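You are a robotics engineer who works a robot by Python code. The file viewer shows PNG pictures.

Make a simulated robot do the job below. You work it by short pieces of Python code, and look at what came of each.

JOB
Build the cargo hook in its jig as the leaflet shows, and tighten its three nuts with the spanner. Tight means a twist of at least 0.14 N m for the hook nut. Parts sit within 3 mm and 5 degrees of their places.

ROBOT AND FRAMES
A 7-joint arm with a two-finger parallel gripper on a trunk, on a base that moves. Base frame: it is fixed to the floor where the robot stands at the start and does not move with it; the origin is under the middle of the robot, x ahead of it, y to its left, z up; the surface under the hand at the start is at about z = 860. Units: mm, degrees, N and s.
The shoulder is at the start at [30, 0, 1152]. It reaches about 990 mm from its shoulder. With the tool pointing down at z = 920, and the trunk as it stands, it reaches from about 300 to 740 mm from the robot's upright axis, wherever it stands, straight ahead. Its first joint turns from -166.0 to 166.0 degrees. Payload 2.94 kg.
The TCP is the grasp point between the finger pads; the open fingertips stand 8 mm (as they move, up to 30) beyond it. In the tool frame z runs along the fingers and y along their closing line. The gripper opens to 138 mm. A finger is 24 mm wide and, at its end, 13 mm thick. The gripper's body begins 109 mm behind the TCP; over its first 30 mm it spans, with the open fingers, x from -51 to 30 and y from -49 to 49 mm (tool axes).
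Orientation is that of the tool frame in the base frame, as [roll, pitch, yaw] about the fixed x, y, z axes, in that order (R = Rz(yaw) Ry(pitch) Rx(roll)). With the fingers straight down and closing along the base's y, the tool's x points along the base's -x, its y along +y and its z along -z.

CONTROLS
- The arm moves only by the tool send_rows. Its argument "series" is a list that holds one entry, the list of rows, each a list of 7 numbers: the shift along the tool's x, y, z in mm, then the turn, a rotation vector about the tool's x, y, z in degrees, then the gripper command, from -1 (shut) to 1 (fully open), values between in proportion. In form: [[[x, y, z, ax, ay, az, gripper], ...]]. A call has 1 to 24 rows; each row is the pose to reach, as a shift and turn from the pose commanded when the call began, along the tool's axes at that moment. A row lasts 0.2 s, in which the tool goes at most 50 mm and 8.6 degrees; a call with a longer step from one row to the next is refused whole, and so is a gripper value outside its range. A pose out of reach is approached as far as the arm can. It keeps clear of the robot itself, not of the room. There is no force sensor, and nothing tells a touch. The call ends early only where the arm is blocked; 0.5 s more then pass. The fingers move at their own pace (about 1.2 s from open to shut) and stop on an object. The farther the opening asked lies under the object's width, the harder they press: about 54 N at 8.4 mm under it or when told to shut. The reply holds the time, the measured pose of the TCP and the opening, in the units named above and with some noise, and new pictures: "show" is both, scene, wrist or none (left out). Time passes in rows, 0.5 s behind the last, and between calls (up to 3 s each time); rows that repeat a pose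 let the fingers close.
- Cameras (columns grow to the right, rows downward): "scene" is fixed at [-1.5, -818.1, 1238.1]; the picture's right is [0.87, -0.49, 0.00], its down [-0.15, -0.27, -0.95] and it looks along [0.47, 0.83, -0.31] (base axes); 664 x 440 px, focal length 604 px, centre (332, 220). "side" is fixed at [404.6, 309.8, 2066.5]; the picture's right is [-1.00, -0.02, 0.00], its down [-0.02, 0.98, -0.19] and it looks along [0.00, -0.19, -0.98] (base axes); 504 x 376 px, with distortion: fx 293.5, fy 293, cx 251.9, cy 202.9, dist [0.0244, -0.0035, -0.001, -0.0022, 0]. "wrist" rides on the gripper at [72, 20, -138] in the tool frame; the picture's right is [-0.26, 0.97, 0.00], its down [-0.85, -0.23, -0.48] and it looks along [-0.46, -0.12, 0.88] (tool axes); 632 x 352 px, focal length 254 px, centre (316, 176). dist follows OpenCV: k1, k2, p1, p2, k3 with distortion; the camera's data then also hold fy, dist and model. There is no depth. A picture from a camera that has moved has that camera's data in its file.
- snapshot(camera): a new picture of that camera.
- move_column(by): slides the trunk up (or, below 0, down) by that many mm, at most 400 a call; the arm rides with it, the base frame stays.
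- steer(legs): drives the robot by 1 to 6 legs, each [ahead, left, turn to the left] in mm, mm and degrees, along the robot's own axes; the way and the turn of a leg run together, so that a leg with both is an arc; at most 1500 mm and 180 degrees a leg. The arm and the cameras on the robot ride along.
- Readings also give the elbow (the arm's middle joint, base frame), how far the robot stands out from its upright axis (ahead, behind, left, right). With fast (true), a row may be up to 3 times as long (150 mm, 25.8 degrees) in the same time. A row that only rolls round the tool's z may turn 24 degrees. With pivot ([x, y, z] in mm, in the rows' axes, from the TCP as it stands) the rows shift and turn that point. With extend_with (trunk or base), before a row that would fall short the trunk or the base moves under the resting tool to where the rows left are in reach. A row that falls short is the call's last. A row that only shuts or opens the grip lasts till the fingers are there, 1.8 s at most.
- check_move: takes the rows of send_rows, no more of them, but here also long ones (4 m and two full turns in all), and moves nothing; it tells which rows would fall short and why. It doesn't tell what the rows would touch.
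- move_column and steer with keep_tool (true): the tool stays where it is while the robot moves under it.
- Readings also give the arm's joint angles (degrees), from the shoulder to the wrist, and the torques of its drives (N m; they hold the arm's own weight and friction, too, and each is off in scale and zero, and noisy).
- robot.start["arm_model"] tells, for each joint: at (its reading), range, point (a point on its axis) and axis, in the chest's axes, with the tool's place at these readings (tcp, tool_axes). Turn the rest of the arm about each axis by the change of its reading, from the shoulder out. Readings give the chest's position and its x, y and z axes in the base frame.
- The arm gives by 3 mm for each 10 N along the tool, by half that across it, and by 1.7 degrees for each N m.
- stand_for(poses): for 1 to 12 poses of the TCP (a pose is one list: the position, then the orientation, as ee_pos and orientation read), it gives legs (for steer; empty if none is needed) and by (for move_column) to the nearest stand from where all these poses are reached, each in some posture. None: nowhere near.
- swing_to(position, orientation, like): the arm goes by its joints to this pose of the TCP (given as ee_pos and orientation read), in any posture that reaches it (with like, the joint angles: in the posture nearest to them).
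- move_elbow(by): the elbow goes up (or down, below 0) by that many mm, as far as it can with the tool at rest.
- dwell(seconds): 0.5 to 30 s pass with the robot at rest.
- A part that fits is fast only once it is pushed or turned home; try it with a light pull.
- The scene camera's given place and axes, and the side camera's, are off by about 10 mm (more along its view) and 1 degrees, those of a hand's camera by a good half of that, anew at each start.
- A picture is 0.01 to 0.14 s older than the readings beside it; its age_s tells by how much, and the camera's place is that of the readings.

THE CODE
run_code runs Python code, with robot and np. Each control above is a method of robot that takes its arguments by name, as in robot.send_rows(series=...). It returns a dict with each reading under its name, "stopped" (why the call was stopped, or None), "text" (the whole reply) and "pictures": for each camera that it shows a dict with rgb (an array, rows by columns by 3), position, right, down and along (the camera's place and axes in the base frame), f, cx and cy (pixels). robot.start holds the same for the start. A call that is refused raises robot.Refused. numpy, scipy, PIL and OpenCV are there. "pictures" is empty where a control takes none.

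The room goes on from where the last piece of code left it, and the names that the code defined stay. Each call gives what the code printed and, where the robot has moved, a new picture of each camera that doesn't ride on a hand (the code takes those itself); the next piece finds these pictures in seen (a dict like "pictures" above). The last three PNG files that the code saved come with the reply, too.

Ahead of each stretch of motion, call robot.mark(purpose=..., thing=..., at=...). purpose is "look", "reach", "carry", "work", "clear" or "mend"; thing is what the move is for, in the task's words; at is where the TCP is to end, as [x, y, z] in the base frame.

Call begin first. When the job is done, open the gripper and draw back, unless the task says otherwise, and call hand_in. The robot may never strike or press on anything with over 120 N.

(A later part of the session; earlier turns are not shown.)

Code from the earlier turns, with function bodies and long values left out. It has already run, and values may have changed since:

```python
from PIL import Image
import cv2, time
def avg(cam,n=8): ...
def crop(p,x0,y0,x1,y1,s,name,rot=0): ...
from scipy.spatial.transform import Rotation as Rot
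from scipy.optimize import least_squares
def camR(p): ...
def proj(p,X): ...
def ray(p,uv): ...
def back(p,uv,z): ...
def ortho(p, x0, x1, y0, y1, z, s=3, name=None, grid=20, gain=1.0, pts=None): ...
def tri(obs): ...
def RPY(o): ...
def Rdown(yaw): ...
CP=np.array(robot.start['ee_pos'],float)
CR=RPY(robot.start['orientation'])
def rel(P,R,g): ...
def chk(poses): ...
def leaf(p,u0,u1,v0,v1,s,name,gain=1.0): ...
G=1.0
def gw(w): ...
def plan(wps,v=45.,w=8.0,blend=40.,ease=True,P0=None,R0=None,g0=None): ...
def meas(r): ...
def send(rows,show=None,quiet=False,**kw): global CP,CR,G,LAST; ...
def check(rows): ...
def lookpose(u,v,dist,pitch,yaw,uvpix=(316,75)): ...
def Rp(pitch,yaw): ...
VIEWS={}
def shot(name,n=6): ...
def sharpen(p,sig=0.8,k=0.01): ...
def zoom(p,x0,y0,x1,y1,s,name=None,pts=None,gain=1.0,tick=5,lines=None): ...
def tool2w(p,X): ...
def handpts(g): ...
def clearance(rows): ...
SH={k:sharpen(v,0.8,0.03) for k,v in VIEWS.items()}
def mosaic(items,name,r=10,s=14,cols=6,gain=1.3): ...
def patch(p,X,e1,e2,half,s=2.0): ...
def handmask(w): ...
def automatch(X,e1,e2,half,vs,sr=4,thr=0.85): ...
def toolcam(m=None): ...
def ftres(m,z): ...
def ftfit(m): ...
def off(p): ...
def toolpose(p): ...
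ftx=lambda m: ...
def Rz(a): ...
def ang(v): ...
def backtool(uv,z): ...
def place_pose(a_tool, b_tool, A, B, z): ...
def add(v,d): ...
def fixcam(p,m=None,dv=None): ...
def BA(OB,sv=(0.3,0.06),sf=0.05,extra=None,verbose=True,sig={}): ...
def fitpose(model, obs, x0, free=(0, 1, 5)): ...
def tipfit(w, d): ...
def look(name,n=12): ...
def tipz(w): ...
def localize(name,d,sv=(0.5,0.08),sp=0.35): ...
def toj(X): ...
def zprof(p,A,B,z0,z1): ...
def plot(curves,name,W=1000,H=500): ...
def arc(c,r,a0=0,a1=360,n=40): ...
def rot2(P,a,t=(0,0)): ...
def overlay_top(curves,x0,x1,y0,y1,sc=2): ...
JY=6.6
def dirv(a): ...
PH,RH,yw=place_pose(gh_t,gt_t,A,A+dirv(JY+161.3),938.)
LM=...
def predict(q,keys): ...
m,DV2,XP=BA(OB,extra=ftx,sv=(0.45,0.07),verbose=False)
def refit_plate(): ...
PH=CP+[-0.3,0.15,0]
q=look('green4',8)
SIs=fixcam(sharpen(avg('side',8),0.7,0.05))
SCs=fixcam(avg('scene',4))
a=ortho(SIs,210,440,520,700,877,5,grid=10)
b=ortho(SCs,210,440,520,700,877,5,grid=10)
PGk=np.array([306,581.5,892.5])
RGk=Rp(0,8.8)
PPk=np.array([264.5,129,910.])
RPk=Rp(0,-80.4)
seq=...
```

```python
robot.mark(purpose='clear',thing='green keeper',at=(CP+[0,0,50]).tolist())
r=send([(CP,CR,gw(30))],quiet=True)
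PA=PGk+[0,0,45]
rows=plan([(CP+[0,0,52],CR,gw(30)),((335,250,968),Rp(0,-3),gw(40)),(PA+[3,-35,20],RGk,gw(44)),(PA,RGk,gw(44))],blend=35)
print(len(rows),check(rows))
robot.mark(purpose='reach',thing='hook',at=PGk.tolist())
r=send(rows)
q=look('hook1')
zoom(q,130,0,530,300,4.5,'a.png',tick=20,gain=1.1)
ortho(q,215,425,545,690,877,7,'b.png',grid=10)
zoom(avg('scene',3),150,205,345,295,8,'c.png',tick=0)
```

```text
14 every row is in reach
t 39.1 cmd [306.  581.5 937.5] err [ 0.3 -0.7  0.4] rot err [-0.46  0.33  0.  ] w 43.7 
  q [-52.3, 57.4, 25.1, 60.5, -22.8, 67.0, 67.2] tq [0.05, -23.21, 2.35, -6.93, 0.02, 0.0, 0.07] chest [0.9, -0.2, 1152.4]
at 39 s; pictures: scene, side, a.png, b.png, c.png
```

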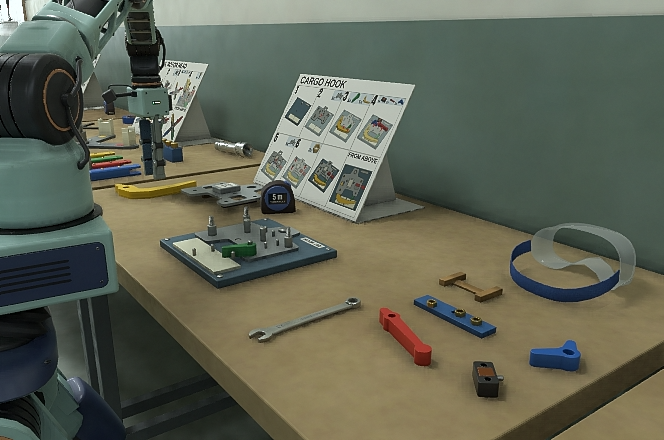

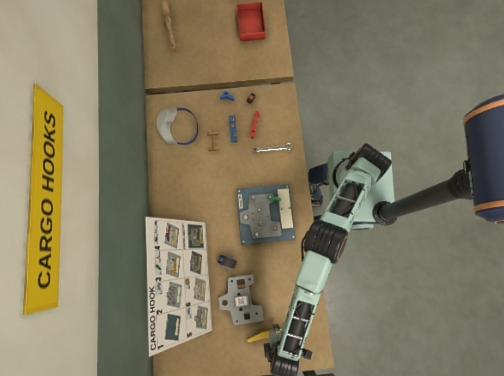

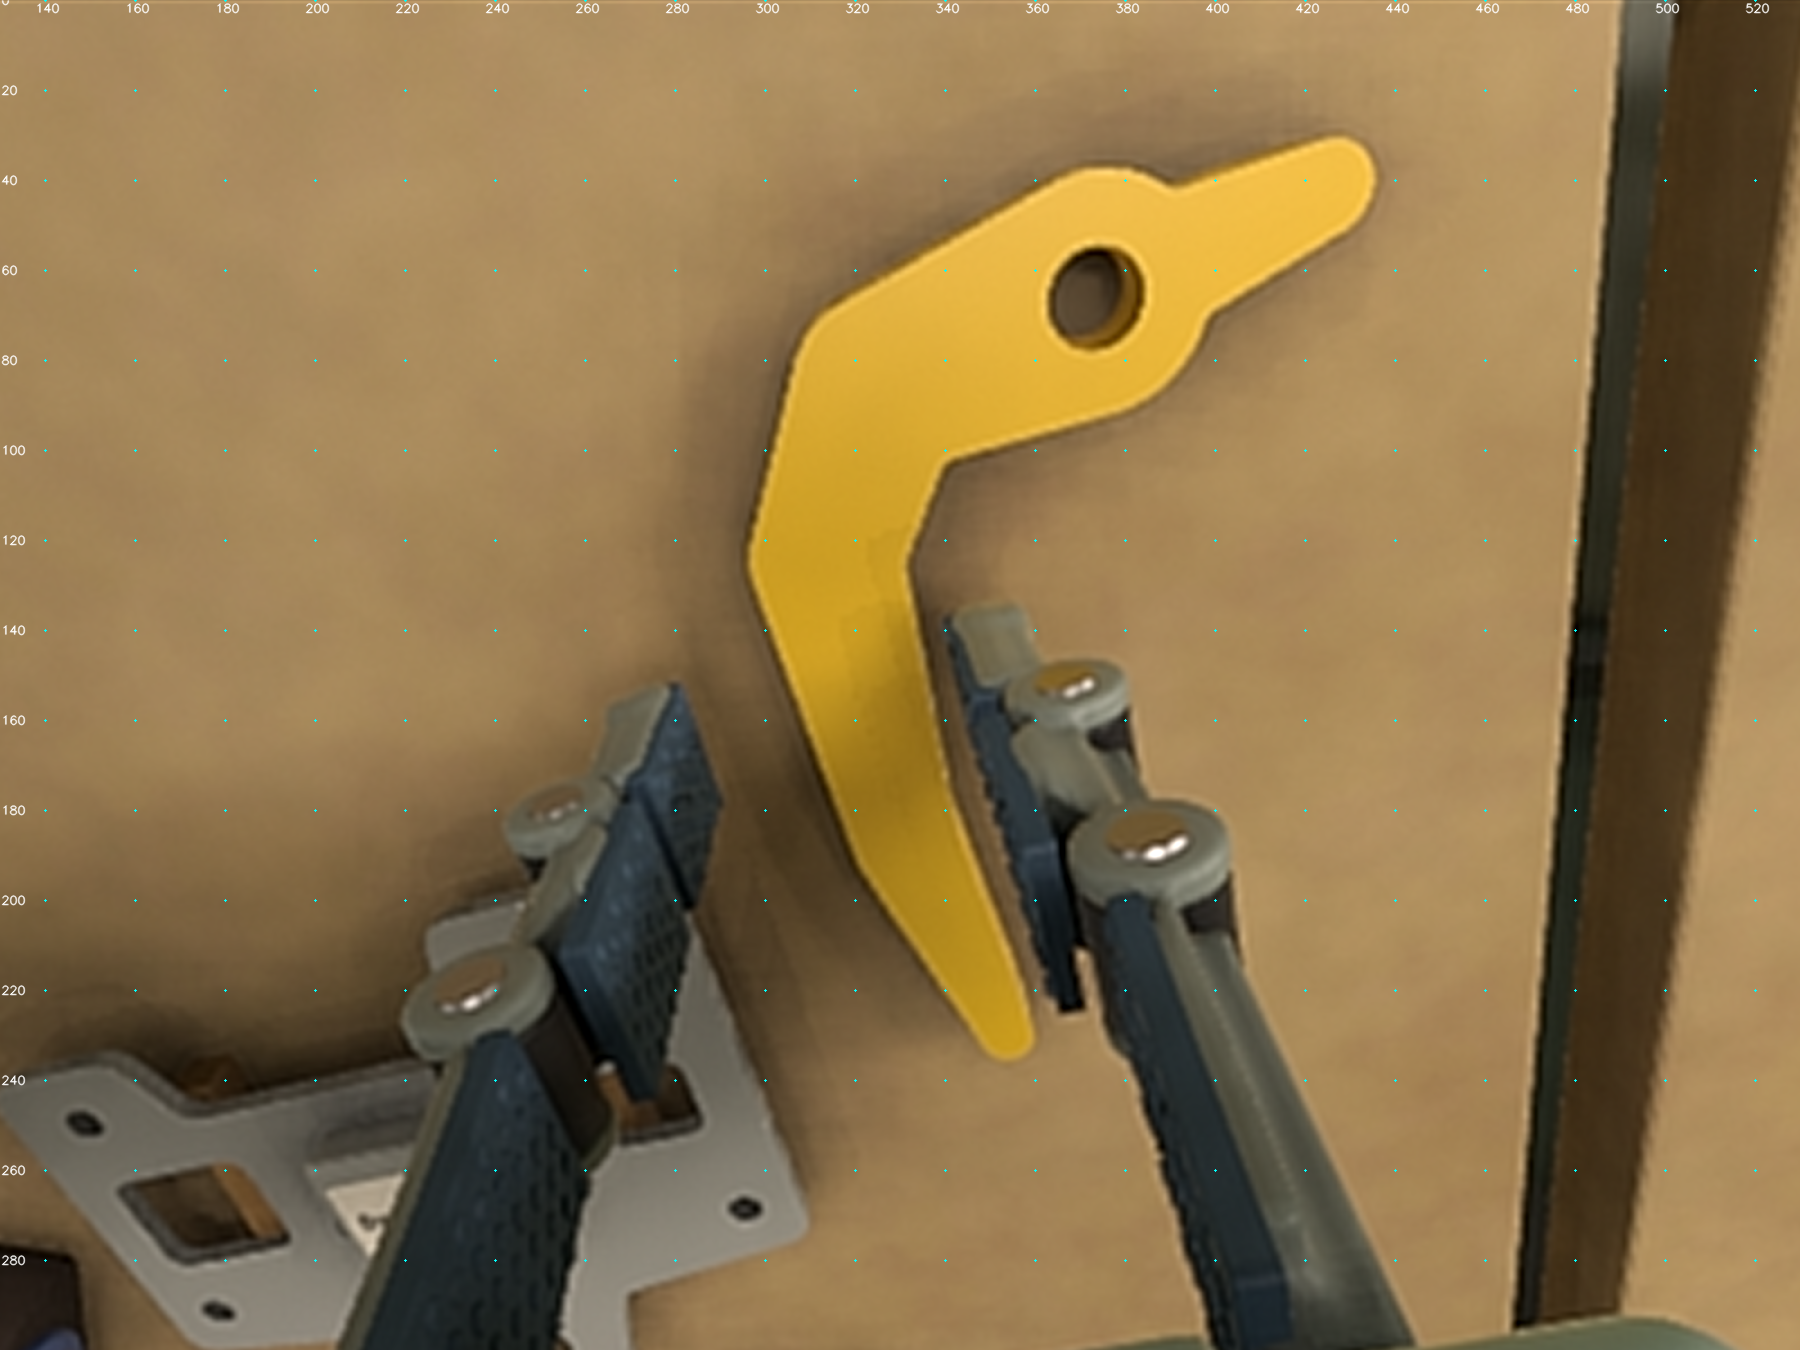

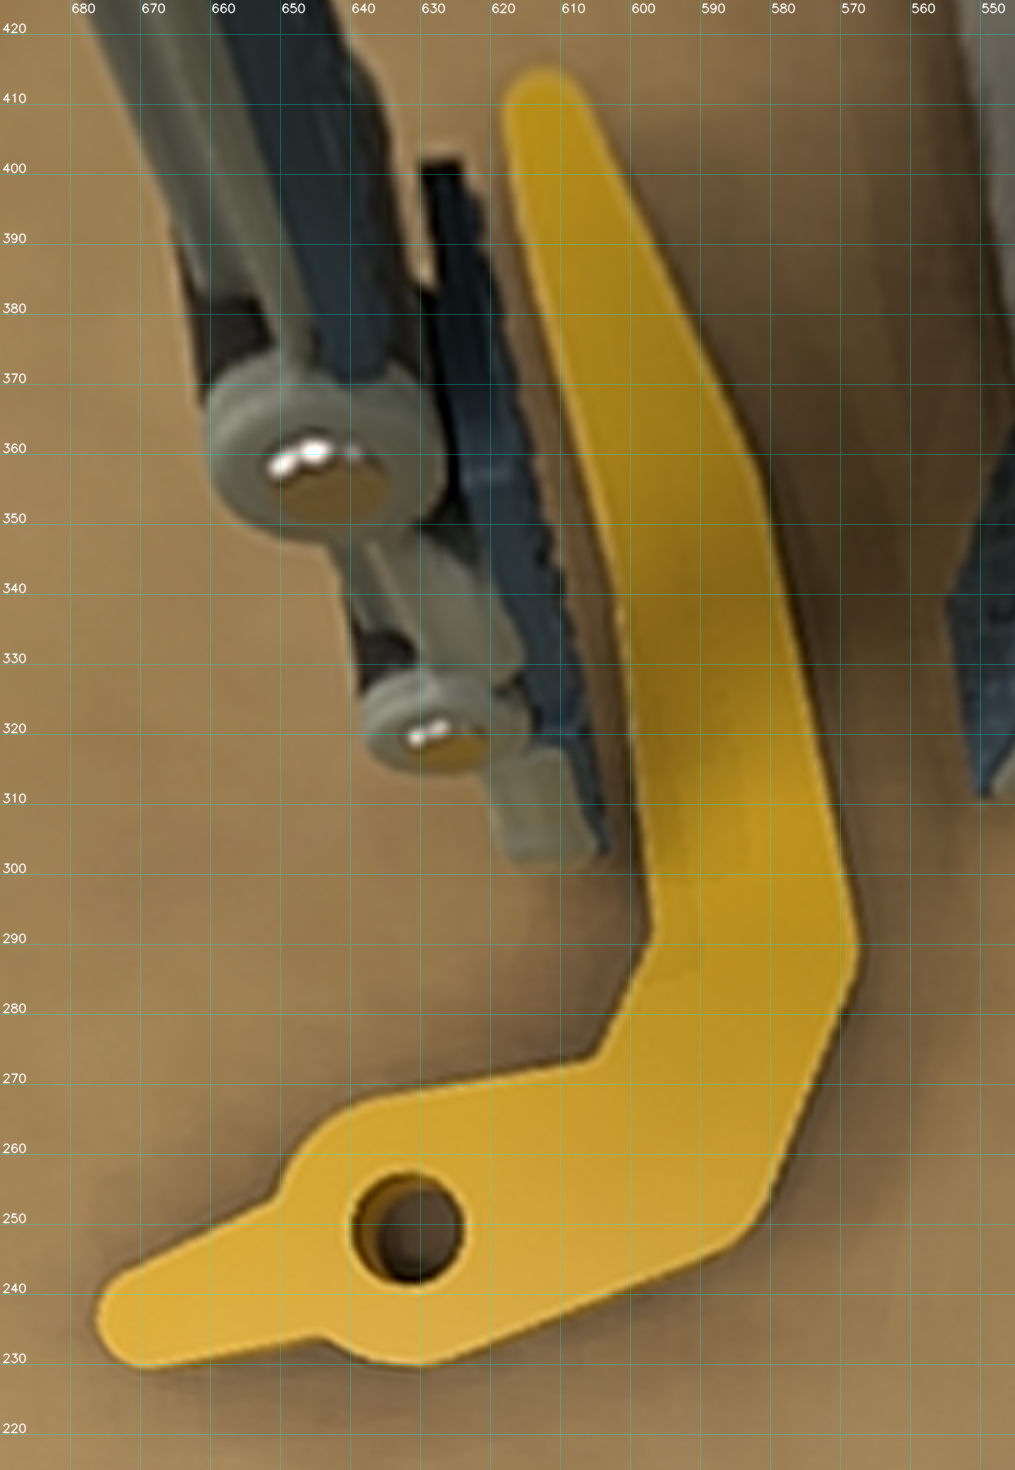

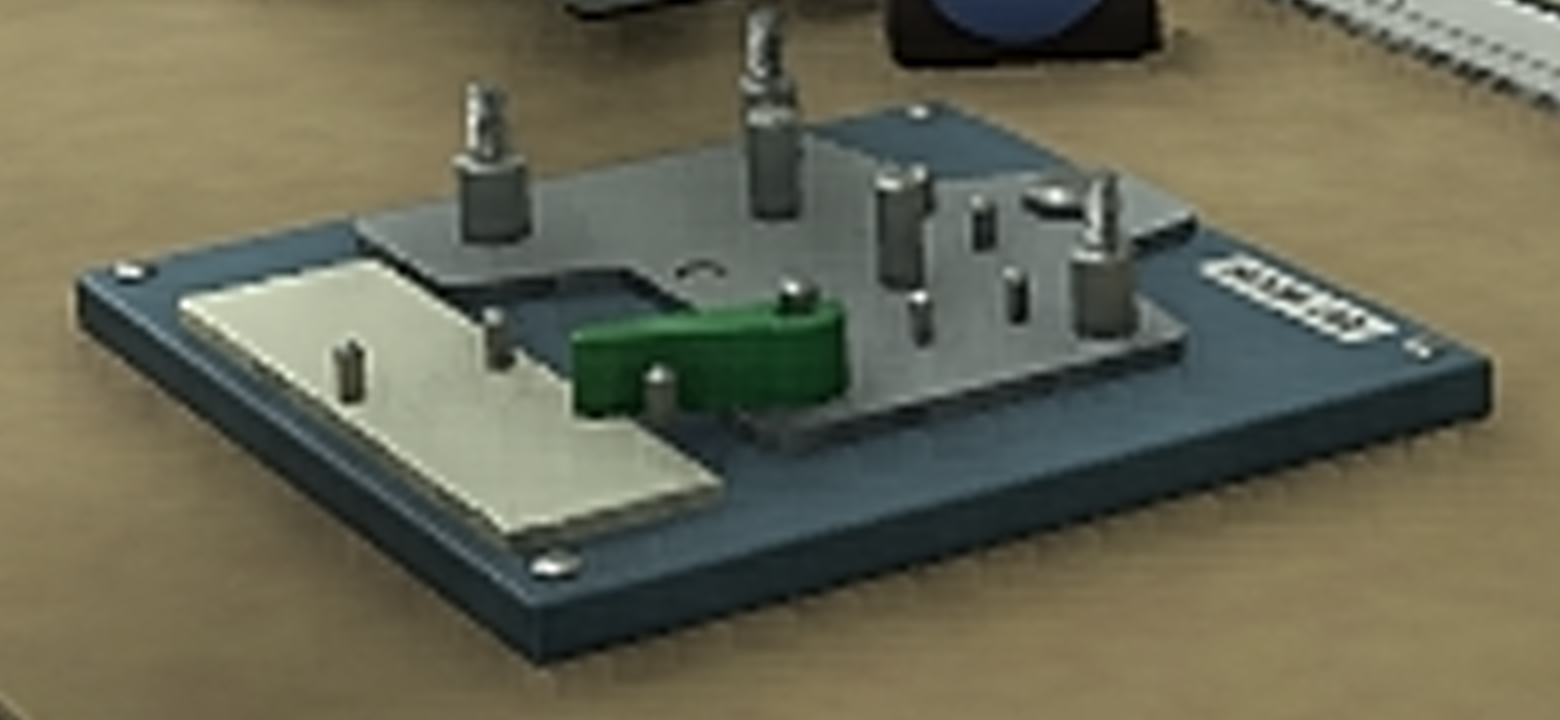

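```python
hk=np.array([249.3,631.6])
HOOK=[np.vstack([[(291.5,596.7),(345,602.3),(391,615.3)],arc((409,612),6,85,-70),[(356,581),(289,567.3),(252,580.7),(246.5,586),(230.8,625)],arc(hk,19.3,200,140)[:],arc((236.3,669.7),6.6,190,22),[(254,650.5)],arc(hk,19.3,76,10),[(273.7,604.5),(291.5,596.7)]])-hk,arc((0,0),8.2)]
M=cv2.moments(HOOK[0].astype(np.float32)); print('com',np.array([M['m10'],M['m01']])/M['m00']+hk,M['m00'])
d=q['tP']-CP; print(d)
RG=Rp(0,7.5); PG=np.array([306,584.5,892.3])-d*0.5
robot.mark(purpose='reach',thing='hook',at=PG.tolist())
r=send(plan([(PG+[0,0,22],RG,gw(42)),(PG,RG,gw(42))],v=18)+[(PG,RG,gw(42)),(PG,RG,-1)])
q=look('hook2',10)
def c3(P,z): return np.c_[P,np.full(len(P),z)]
zoom(q,220,0,500,290,5.5,'a.png',lines=[proj(q,c3(P+hk,877)) for P in HOOK],tick=20,gain=1.1)
```

```text
com [296.74 605.69] 6114.765162206869
[ 0.17 -0.73  0.01]
t 41.1 cmd [305.92 584.86 892.3 ] err [ 0.28 -0.06  2.1 ] rot err [-0.21  0.07  0.  ] w 27.3 
  q [-53.1, 61.0, 23.6, 60.9, -23.2, 62.5, 68.9] tq [0.02, -23.73, 2.25, -6.76, 0.08, 0.0, -0.03] chest [0.9, -0.2, 1152.4]
at 41 s; pictures: scene, side, a.png
```

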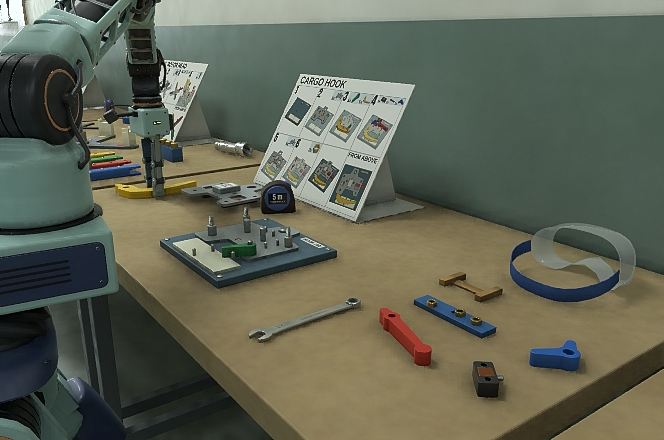

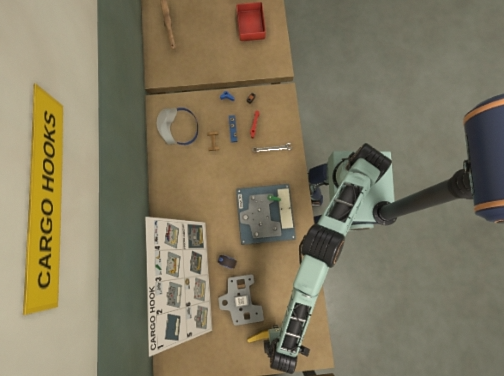

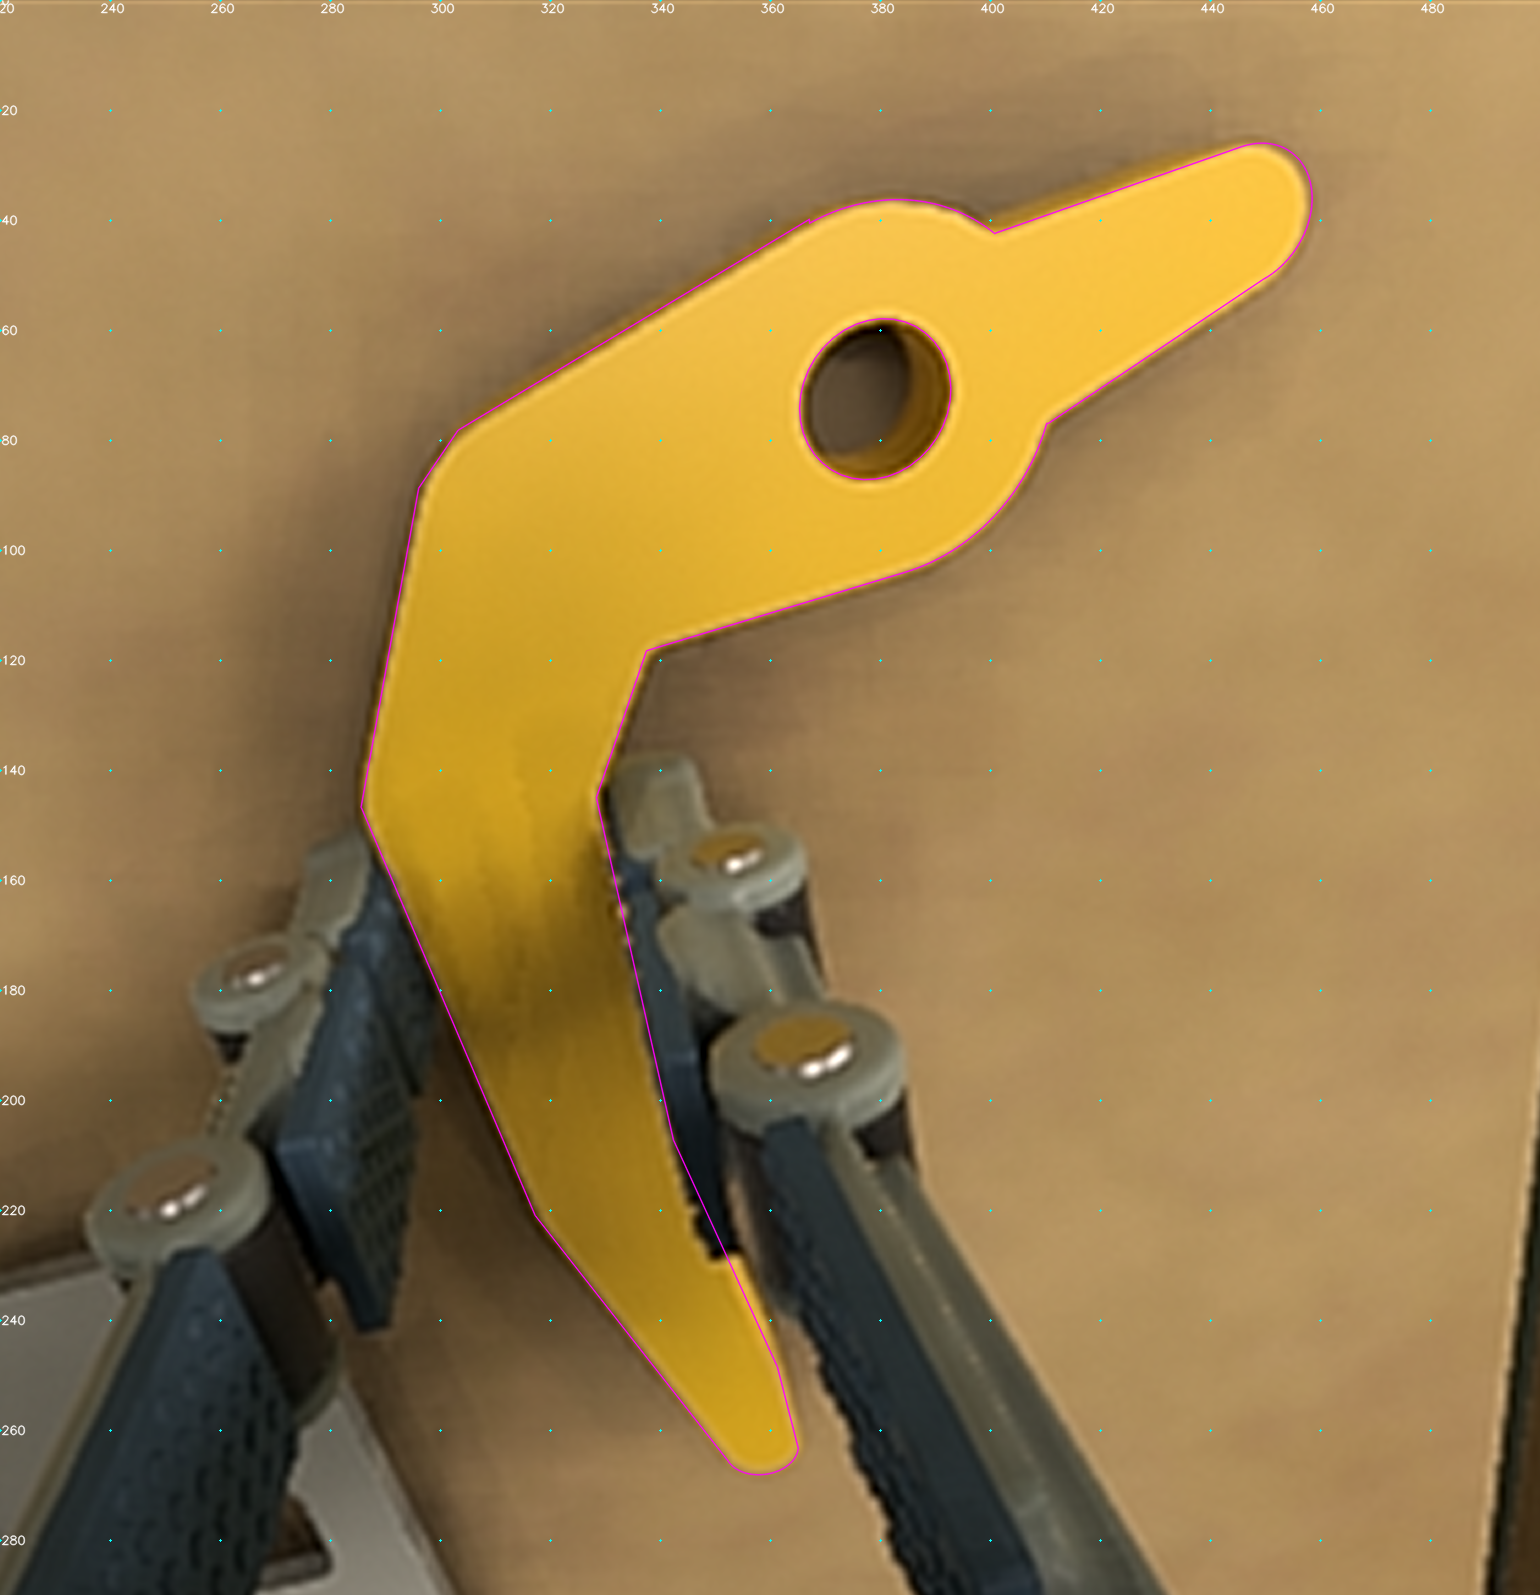

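```python
HOOK[0]=np.vstack([[(291.5,596.7),(345,602.3),(385,614.0)],arc((409,612),6,95,-70),[(356,581),(289,567.3),(252,580.7),(246.5,586),(230.8,625)],arc(hk,19.3,200,140)[:],arc((236.3,669.7),6.6,190,22),[(254,650.5)],arc(hk,19.3,76,10),[(273.7,604.5),(291.5,596.7)]])-hk
def pdist(poly,pt): return -cv2.pointPolygonTest(poly.astype(np.float32),(float(pt[0]),float(pt[1])),True)
A=XP['P_hookstud']; ktip=XP['P_greenpost']+42.2*dirv(JY+161.3)
for a in np.arange(-92,-85,0.5):
    P=rot2(HOOK[0],a,A); print(a,'pin1 %.1f pin2 %.1f keeper %.1f'%(pdist(P,XP['padpin1'])-3,pdist(P,XP['padpin2'])-3,pdist(P,ktip)-3.8))
Image.fromarray(np.vstack([overlay_top([rot2(P,a-JY,(-99.3,63)) for P in HOOK],-185,-45,-105,90,1.2) for a in (-89,)])).save('a.png')
```

```text
-92.0 pin1 3.7 pin2 -1.1 keeper 3.0
-91.5 pin1 3.0 pin2 -0.5 keeper 2.0
-91.0 pin1 2.3 pin2 0.2 keeper 1.1
-90.5 pin1 1.6 pin2 0.8 keeper 0.1
-90.0 pin1 0.9 pin2 1.4 keeper -0.8
-89.5 pin1 0.3 pin2 2.1 keeper -1.8
-89.0 pin1 -0.4 pin2 2.7 keeper -2.7
-88.5 pin1 -1.1 pin2 3.3 keeper -3.7
-88.0 pin1 -1.8 pin2 3.9 keeper -4.6
-87.5 pin1 -2.5 pin2 4.5 keeper -5.6
-87.0 pin1 -3.1 pin2 5.1 keeper -6.5
-86.5 pin1 -3.8 pin2 5.7 keeper -7.4
-86.0 pin1 -4.5 pin2 6.3 keeper -8.3
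-85.5 pin1 -5.1 pin2 6.9 keeper -9.2
at 41 s; pictures: a.png
```

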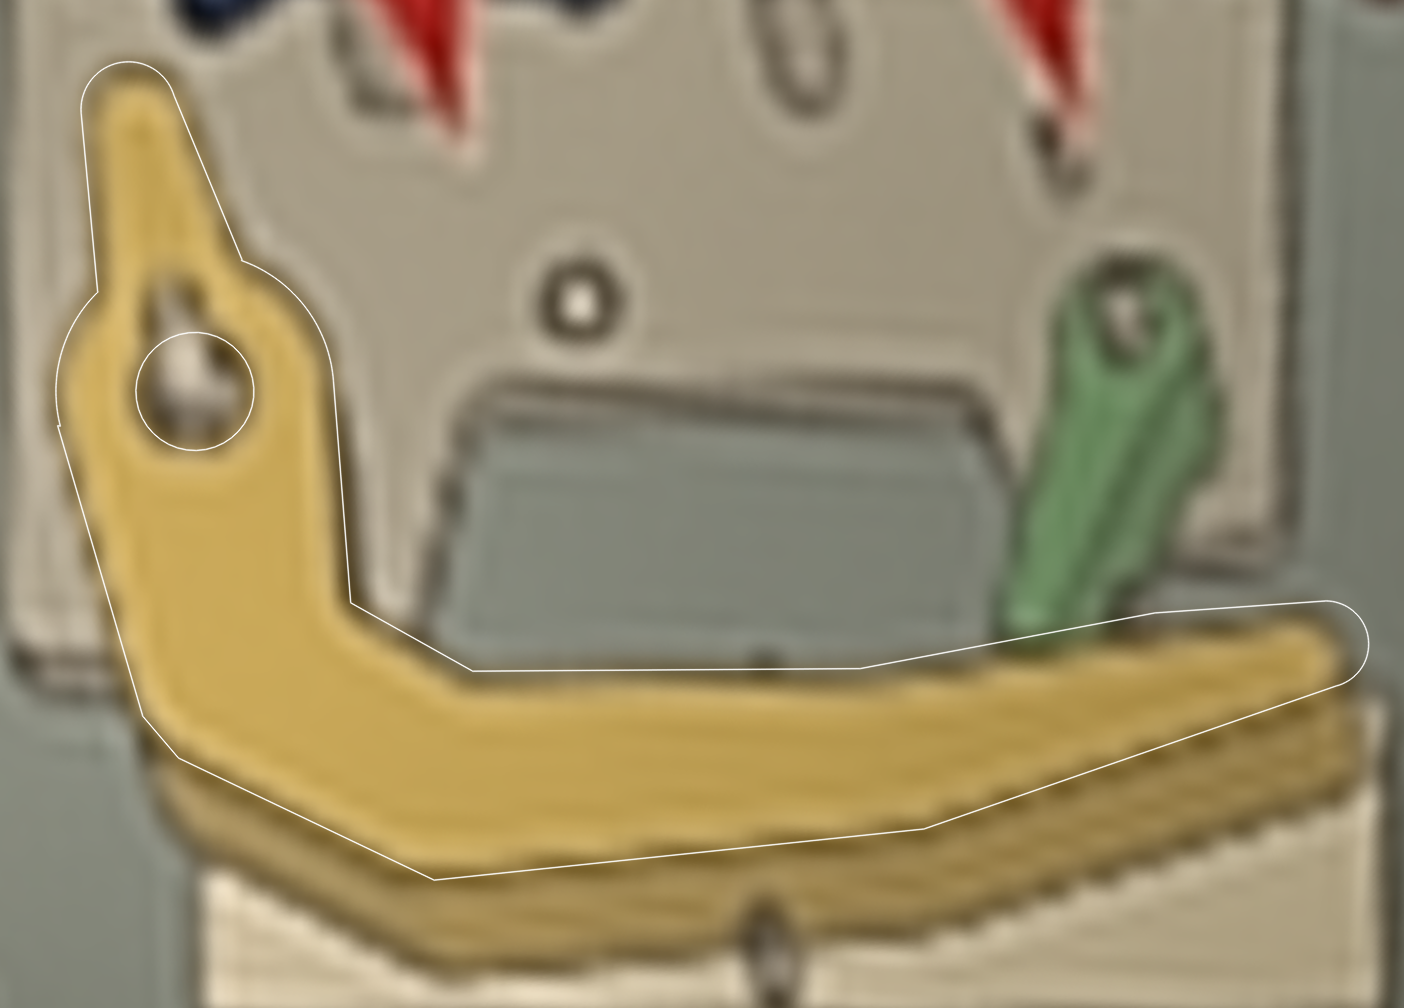

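```python
def to_tool(q,X): return (np.atleast_2d(X)-q['tP'])@q['tR']
tz=q['tP'][2]-877.2; print(q['tP'],tz)
hk_t=backtool([(379.1,72.6)],tz)[0]
hdir=q['tR'].T@dirv(0)    # the outline's x axis in tool axes
PH,RH,yw=place_pose(hk_t,hk_t+hdir,A,A+dirv(-90.7),932.5); print(PH,yw)
rows=plan([(CP+[0,-3,70],CR,G),((305,350,968),Rp(0,-40),G),(PH+[4,18,34],RH,G),(PH+[0,0,22],RH,G)],v=38,w=6.5,blend=30)+[(PH+[0,0,dz],RH,G) for dz in (12,4,0)]
print(len(rows),check(rows))
robot.mark(purpose='carry',thing='hook',at=[PH[0],PH[1],911])
r=send(rows)
q=look('hook3')
zoom(q,160,0,620,320,4,'a.png',pts=proj(q,[XP[k] for k in LM]),tick=20,gain=1.1)
zoom(avg('scene',3),150,190,345,295,8,'b.png',tick=0)
```

```text
[306.09 584.8  893.08] 15.875269314895831
[263.53 129.81 932.5 ] -83.2011164464517
21 every row is in reach
t 45.6 cmd [263.53 129.81 932.5 ] err [ 1.57 -1.91  0.6 ] rot err [-0.15  0.39  0.2 ] w 27.3 
  q [-24.1, 7.9, 5.0, 145.9, -1.4, 26.7, 113.3] tq [-0.68, -11.63, -0.52, -5.84, 0.05, -0.08, 0.03] chest [0.6, 1.1, 1152.0]
at 46 s; pictures: scene, side, a.png, b.png
```

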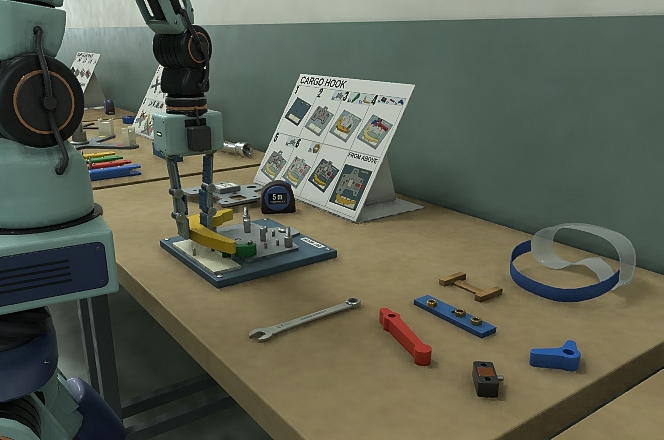

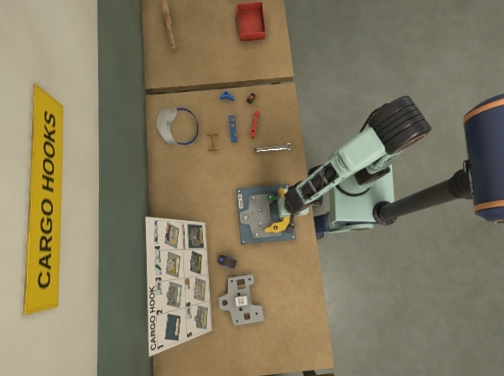

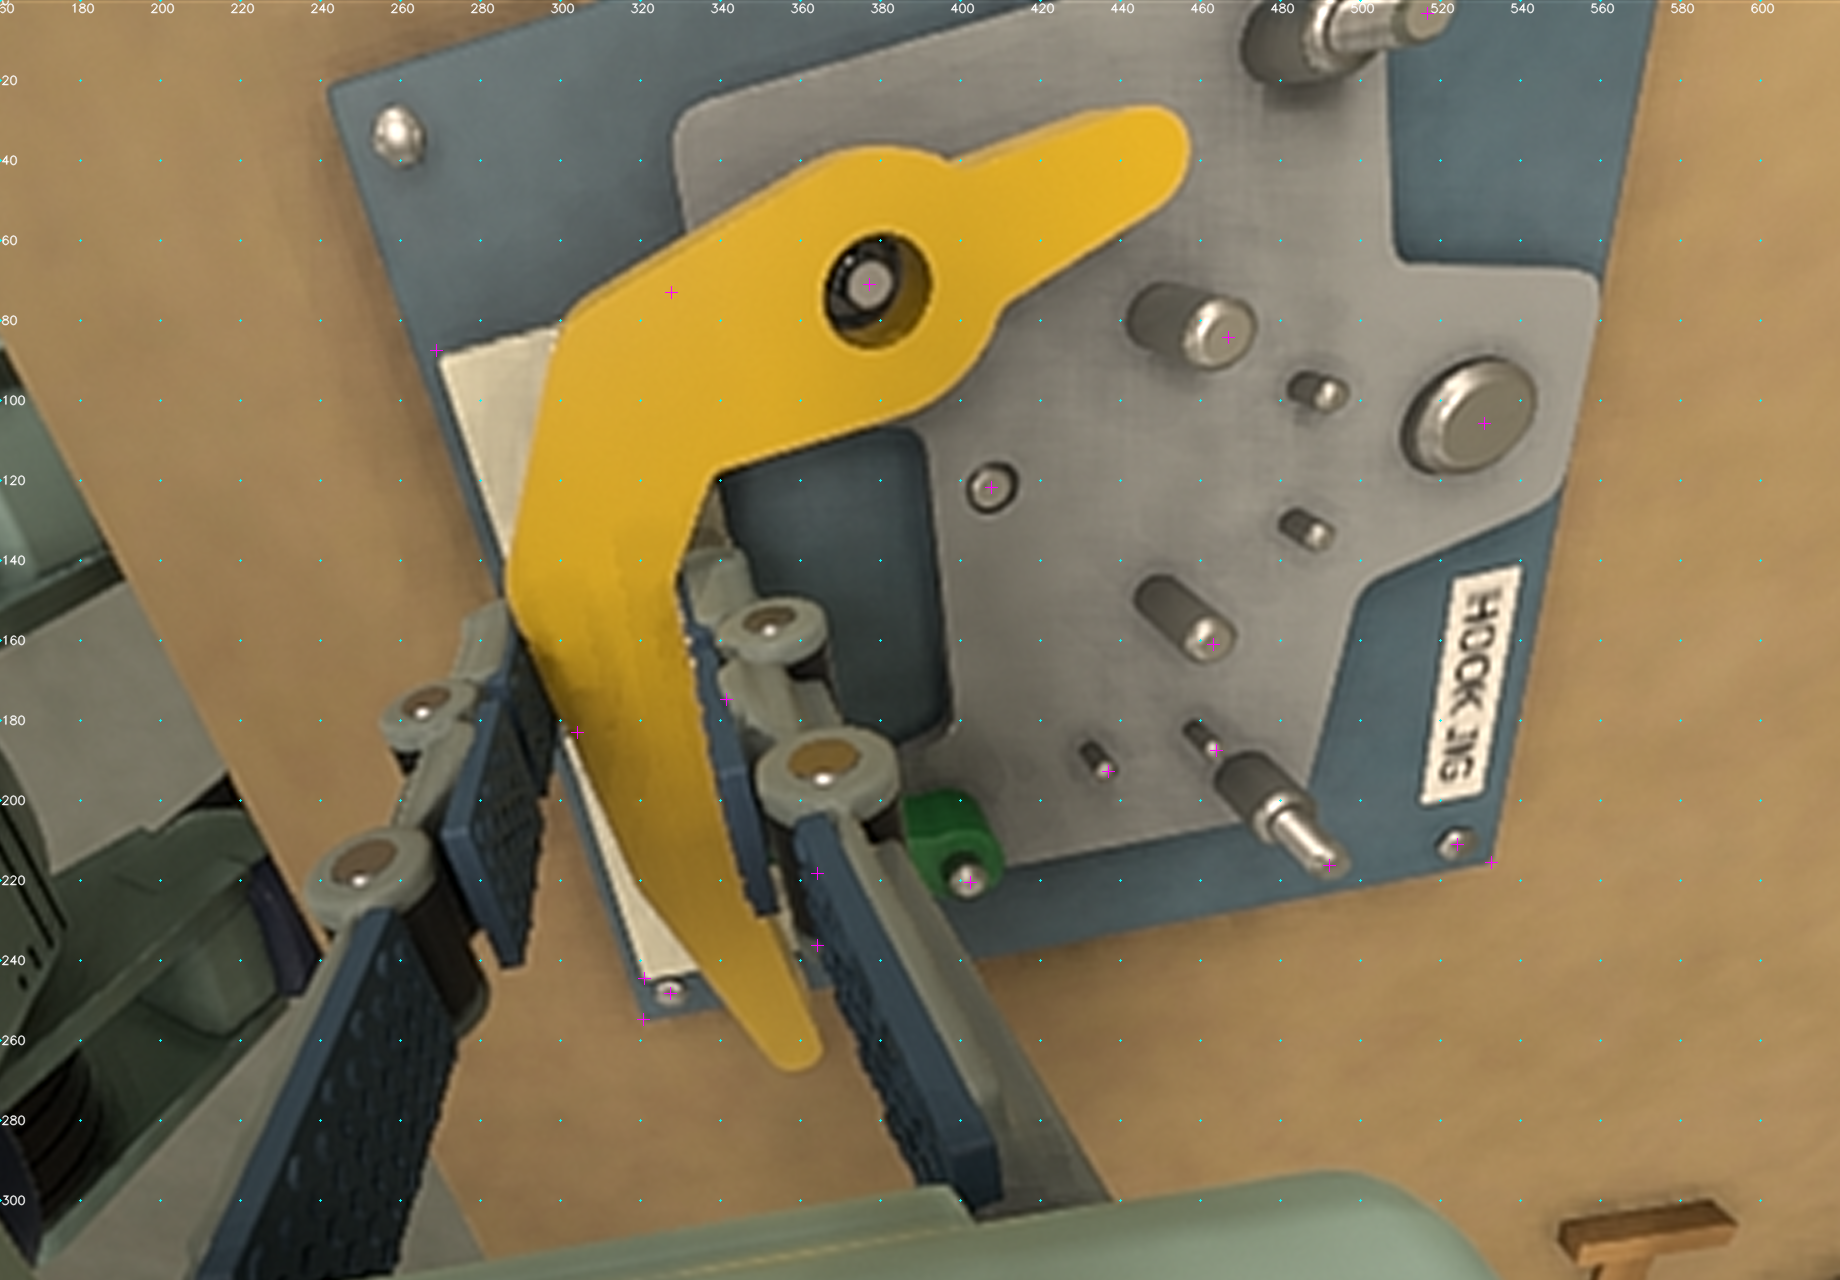

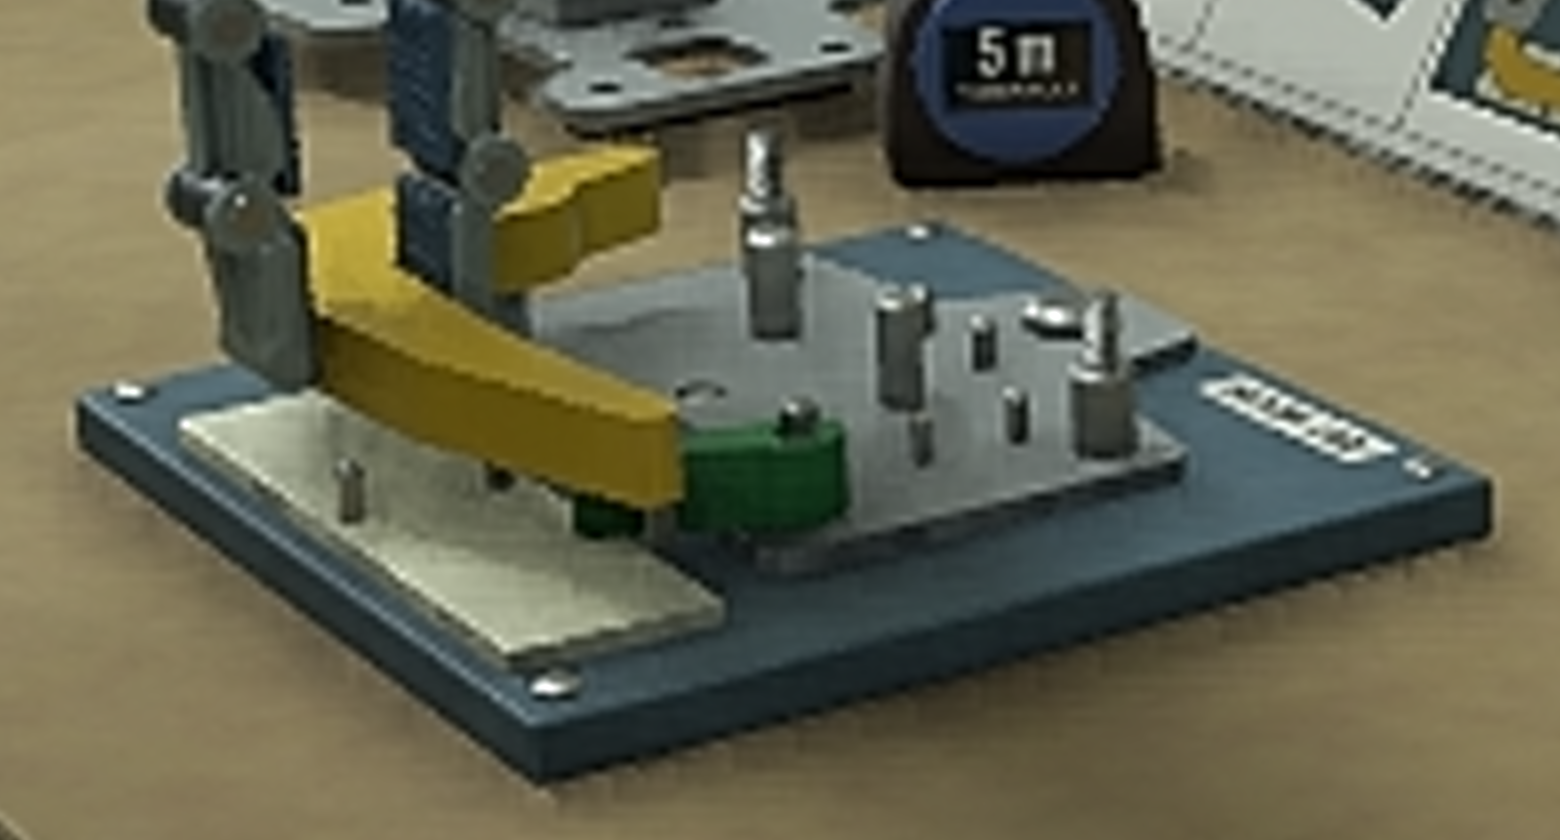

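```python
d3=predict(q,['padNR','padNL','scNR','scNL','jcNR','smallpin','bigpin','P_hookstud','P_studR','P_redpost','P_bluepost','P_greenpost','jcFR','scFR','P_sol1','P_sol2','P_g1','P_g2','P_smallhole'])
d3['jcNL']=(241.8,22.5)
mosaic([(SH['hook3'],uv,k) for k,uv in d3.items()],'a.png',r=11,s=15,cols=5,gain=1.2)
def resample(P,step=1.0):
    s=np.r_[0,np.cumsum(np.linalg.norm(np.diff(P,axis=0),axis=1))]; t=np.arange(step/2,s[-1],step)
    f=lambda t: np.stack([np.interp(t,s,P[:,k]) for k in range(P.shape[1])],1)
    return f(t),f(t+0.05)-f(t-0.05)
def edges(img,uv,tang,rng=2.5,pol=0):
    n=np.c_[tang[:,1],-tang[:,0]]; n/=np.linalg.norm(n,axis=1,keepdims=True)+1e-12
    s=np.arange(-rng-0.5,rng+0.51,0.25); P=(uv[:,None,:]+s[None,:,None]*n[:,None,:]).astype(np.float32)
    v=cv2.remap(img.astype(np.float32),P[...,0],P[...,1],cv2.INTER_CUBIC,borderMode=cv2.BORDER_REPLICATE)
    g=v[:,4:]-v[:,:-4]
    g=np.linalg.norm(g,axis=2) if g.ndim==3 else (np.abs(g) if pol==0 else pol*g)
    sc=s[2:-2]; i=g.argmax(1).clip(1,len(sc)-2); r_=np.arange(len(uv))
    den=g[r_,i-1]-2*g[r_,i]+g[r_,i+1]; dd=np.where(den<-1e-9,0.5*(g[r_,i-1]-g[r_,i+1])/np.minimum(den,-1e-9),0).clip(-1,1)
    return uv+(sc[i]+0.25*dd)[:,None]*n,n,g[r_,i]
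def fitedges(cam,img,model,x0,free=None,keep=None,rngs=(3,2,1.2),thr=8,prior=None,verbose=True):
    # model(x) -> (points Nx3, tangents Nx3)
    x=np.array(x0,float); free=list(range(len(x))) if free is None else list(free)
    for rng in rngs:
        X,T=model(x); uv=proj(cam,X); tg=proj(cam,X+T*0.1)-uv
        e,n,g=edges(img,uv,tg,rng); ok=(g>thr)&(uv[:,0]>2)&(uv[:,1]>2)&(uv[:,0]<img.shape[1]-3)&(uv[:,1]<img.shape[0]-3)
        if keep is not None: ok&=keep(uv,X)
        def res(y):
            z=x.copy(); z[free]=y; r=((proj(cam,model(z)[0])-e)*n).sum(1)[ok]
            return r if prior is None else np.r_[r,prior(z)]
        s=least_squares(res,x[free],loss='cauchy',f_scale=0.3); x[free]=s.x
    if verbose: print('fit',x,'n',ok.sum(),'med',np.median(abs(s.fun)).round(2))
    return x,e[ok]
def flatmodel(curves,step=1.0):
    pts=[resample(P,step) for P in curves]; P=np.vstack([a for a,b in pts]); T=np.vstack([b for a,b in pts]); P=c3(P,0); T=c3(T/np.linalg.norm(T,axis=1,keepdims=True),0)
    def model(x):
        R=Rot.from_rotvec(np.radians([x[3],x[4],0]))*Rz(x[5]); return R.apply(P)+x[:3],R.apply(T)
    return model
def yellow(p): r=p['rgb']; return (r[...,0]+r[...,1])/2-r[...,2]
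hm=flatmodel(HOOK)
kp=lambda uv,X: ~((uv[:,1]>140)&(uv[:,1]<232)&((uv[:,0]>325)|(uv[:,1]<185)))
R0=Rp(0,0)
qq=dict(toolcam()); # work in a frame that rides with the tool, z up
qq.update(position=R0.apply(qq['position']),right=R0.apply(qq['right']),down=R0.apply(qq['down']),along=R0.apply(qq['along'])); HC=qq
x0=np.r_[R0.apply(hk_t),0,0,-7.5]
for nm in ('hook2','hook3'): xh,e=fitedges(HC,VIEWS[nm]['rgb'],hm,x0,keep=kp); xh,e=fitedges(HC,VIEWS[nm]['rgb'],hm,x0,free=(0,1,2,5),keep=kp)
zoom(SH['hook3'],220,0,500,290,5,'b.png',lines=[proj(HC,hm(xh)[0])],tick=0)
```

```text
fit [-49.94  54.04 -16.52  -1.35   0.38  -7.39] n 443 med 0.18
fit [-49.93  53.96 -16.55   0.     0.    -7.44] n 442 med 0.21
fit [-49.94  54.15 -17.05   0.45  -0.27  -7.46] n 442 med 0.27
fit [-49.93  54.12 -16.84   0.     0.    -7.43] n 442 med 0.24
at 46 s; pictures: a.png, b.png
```

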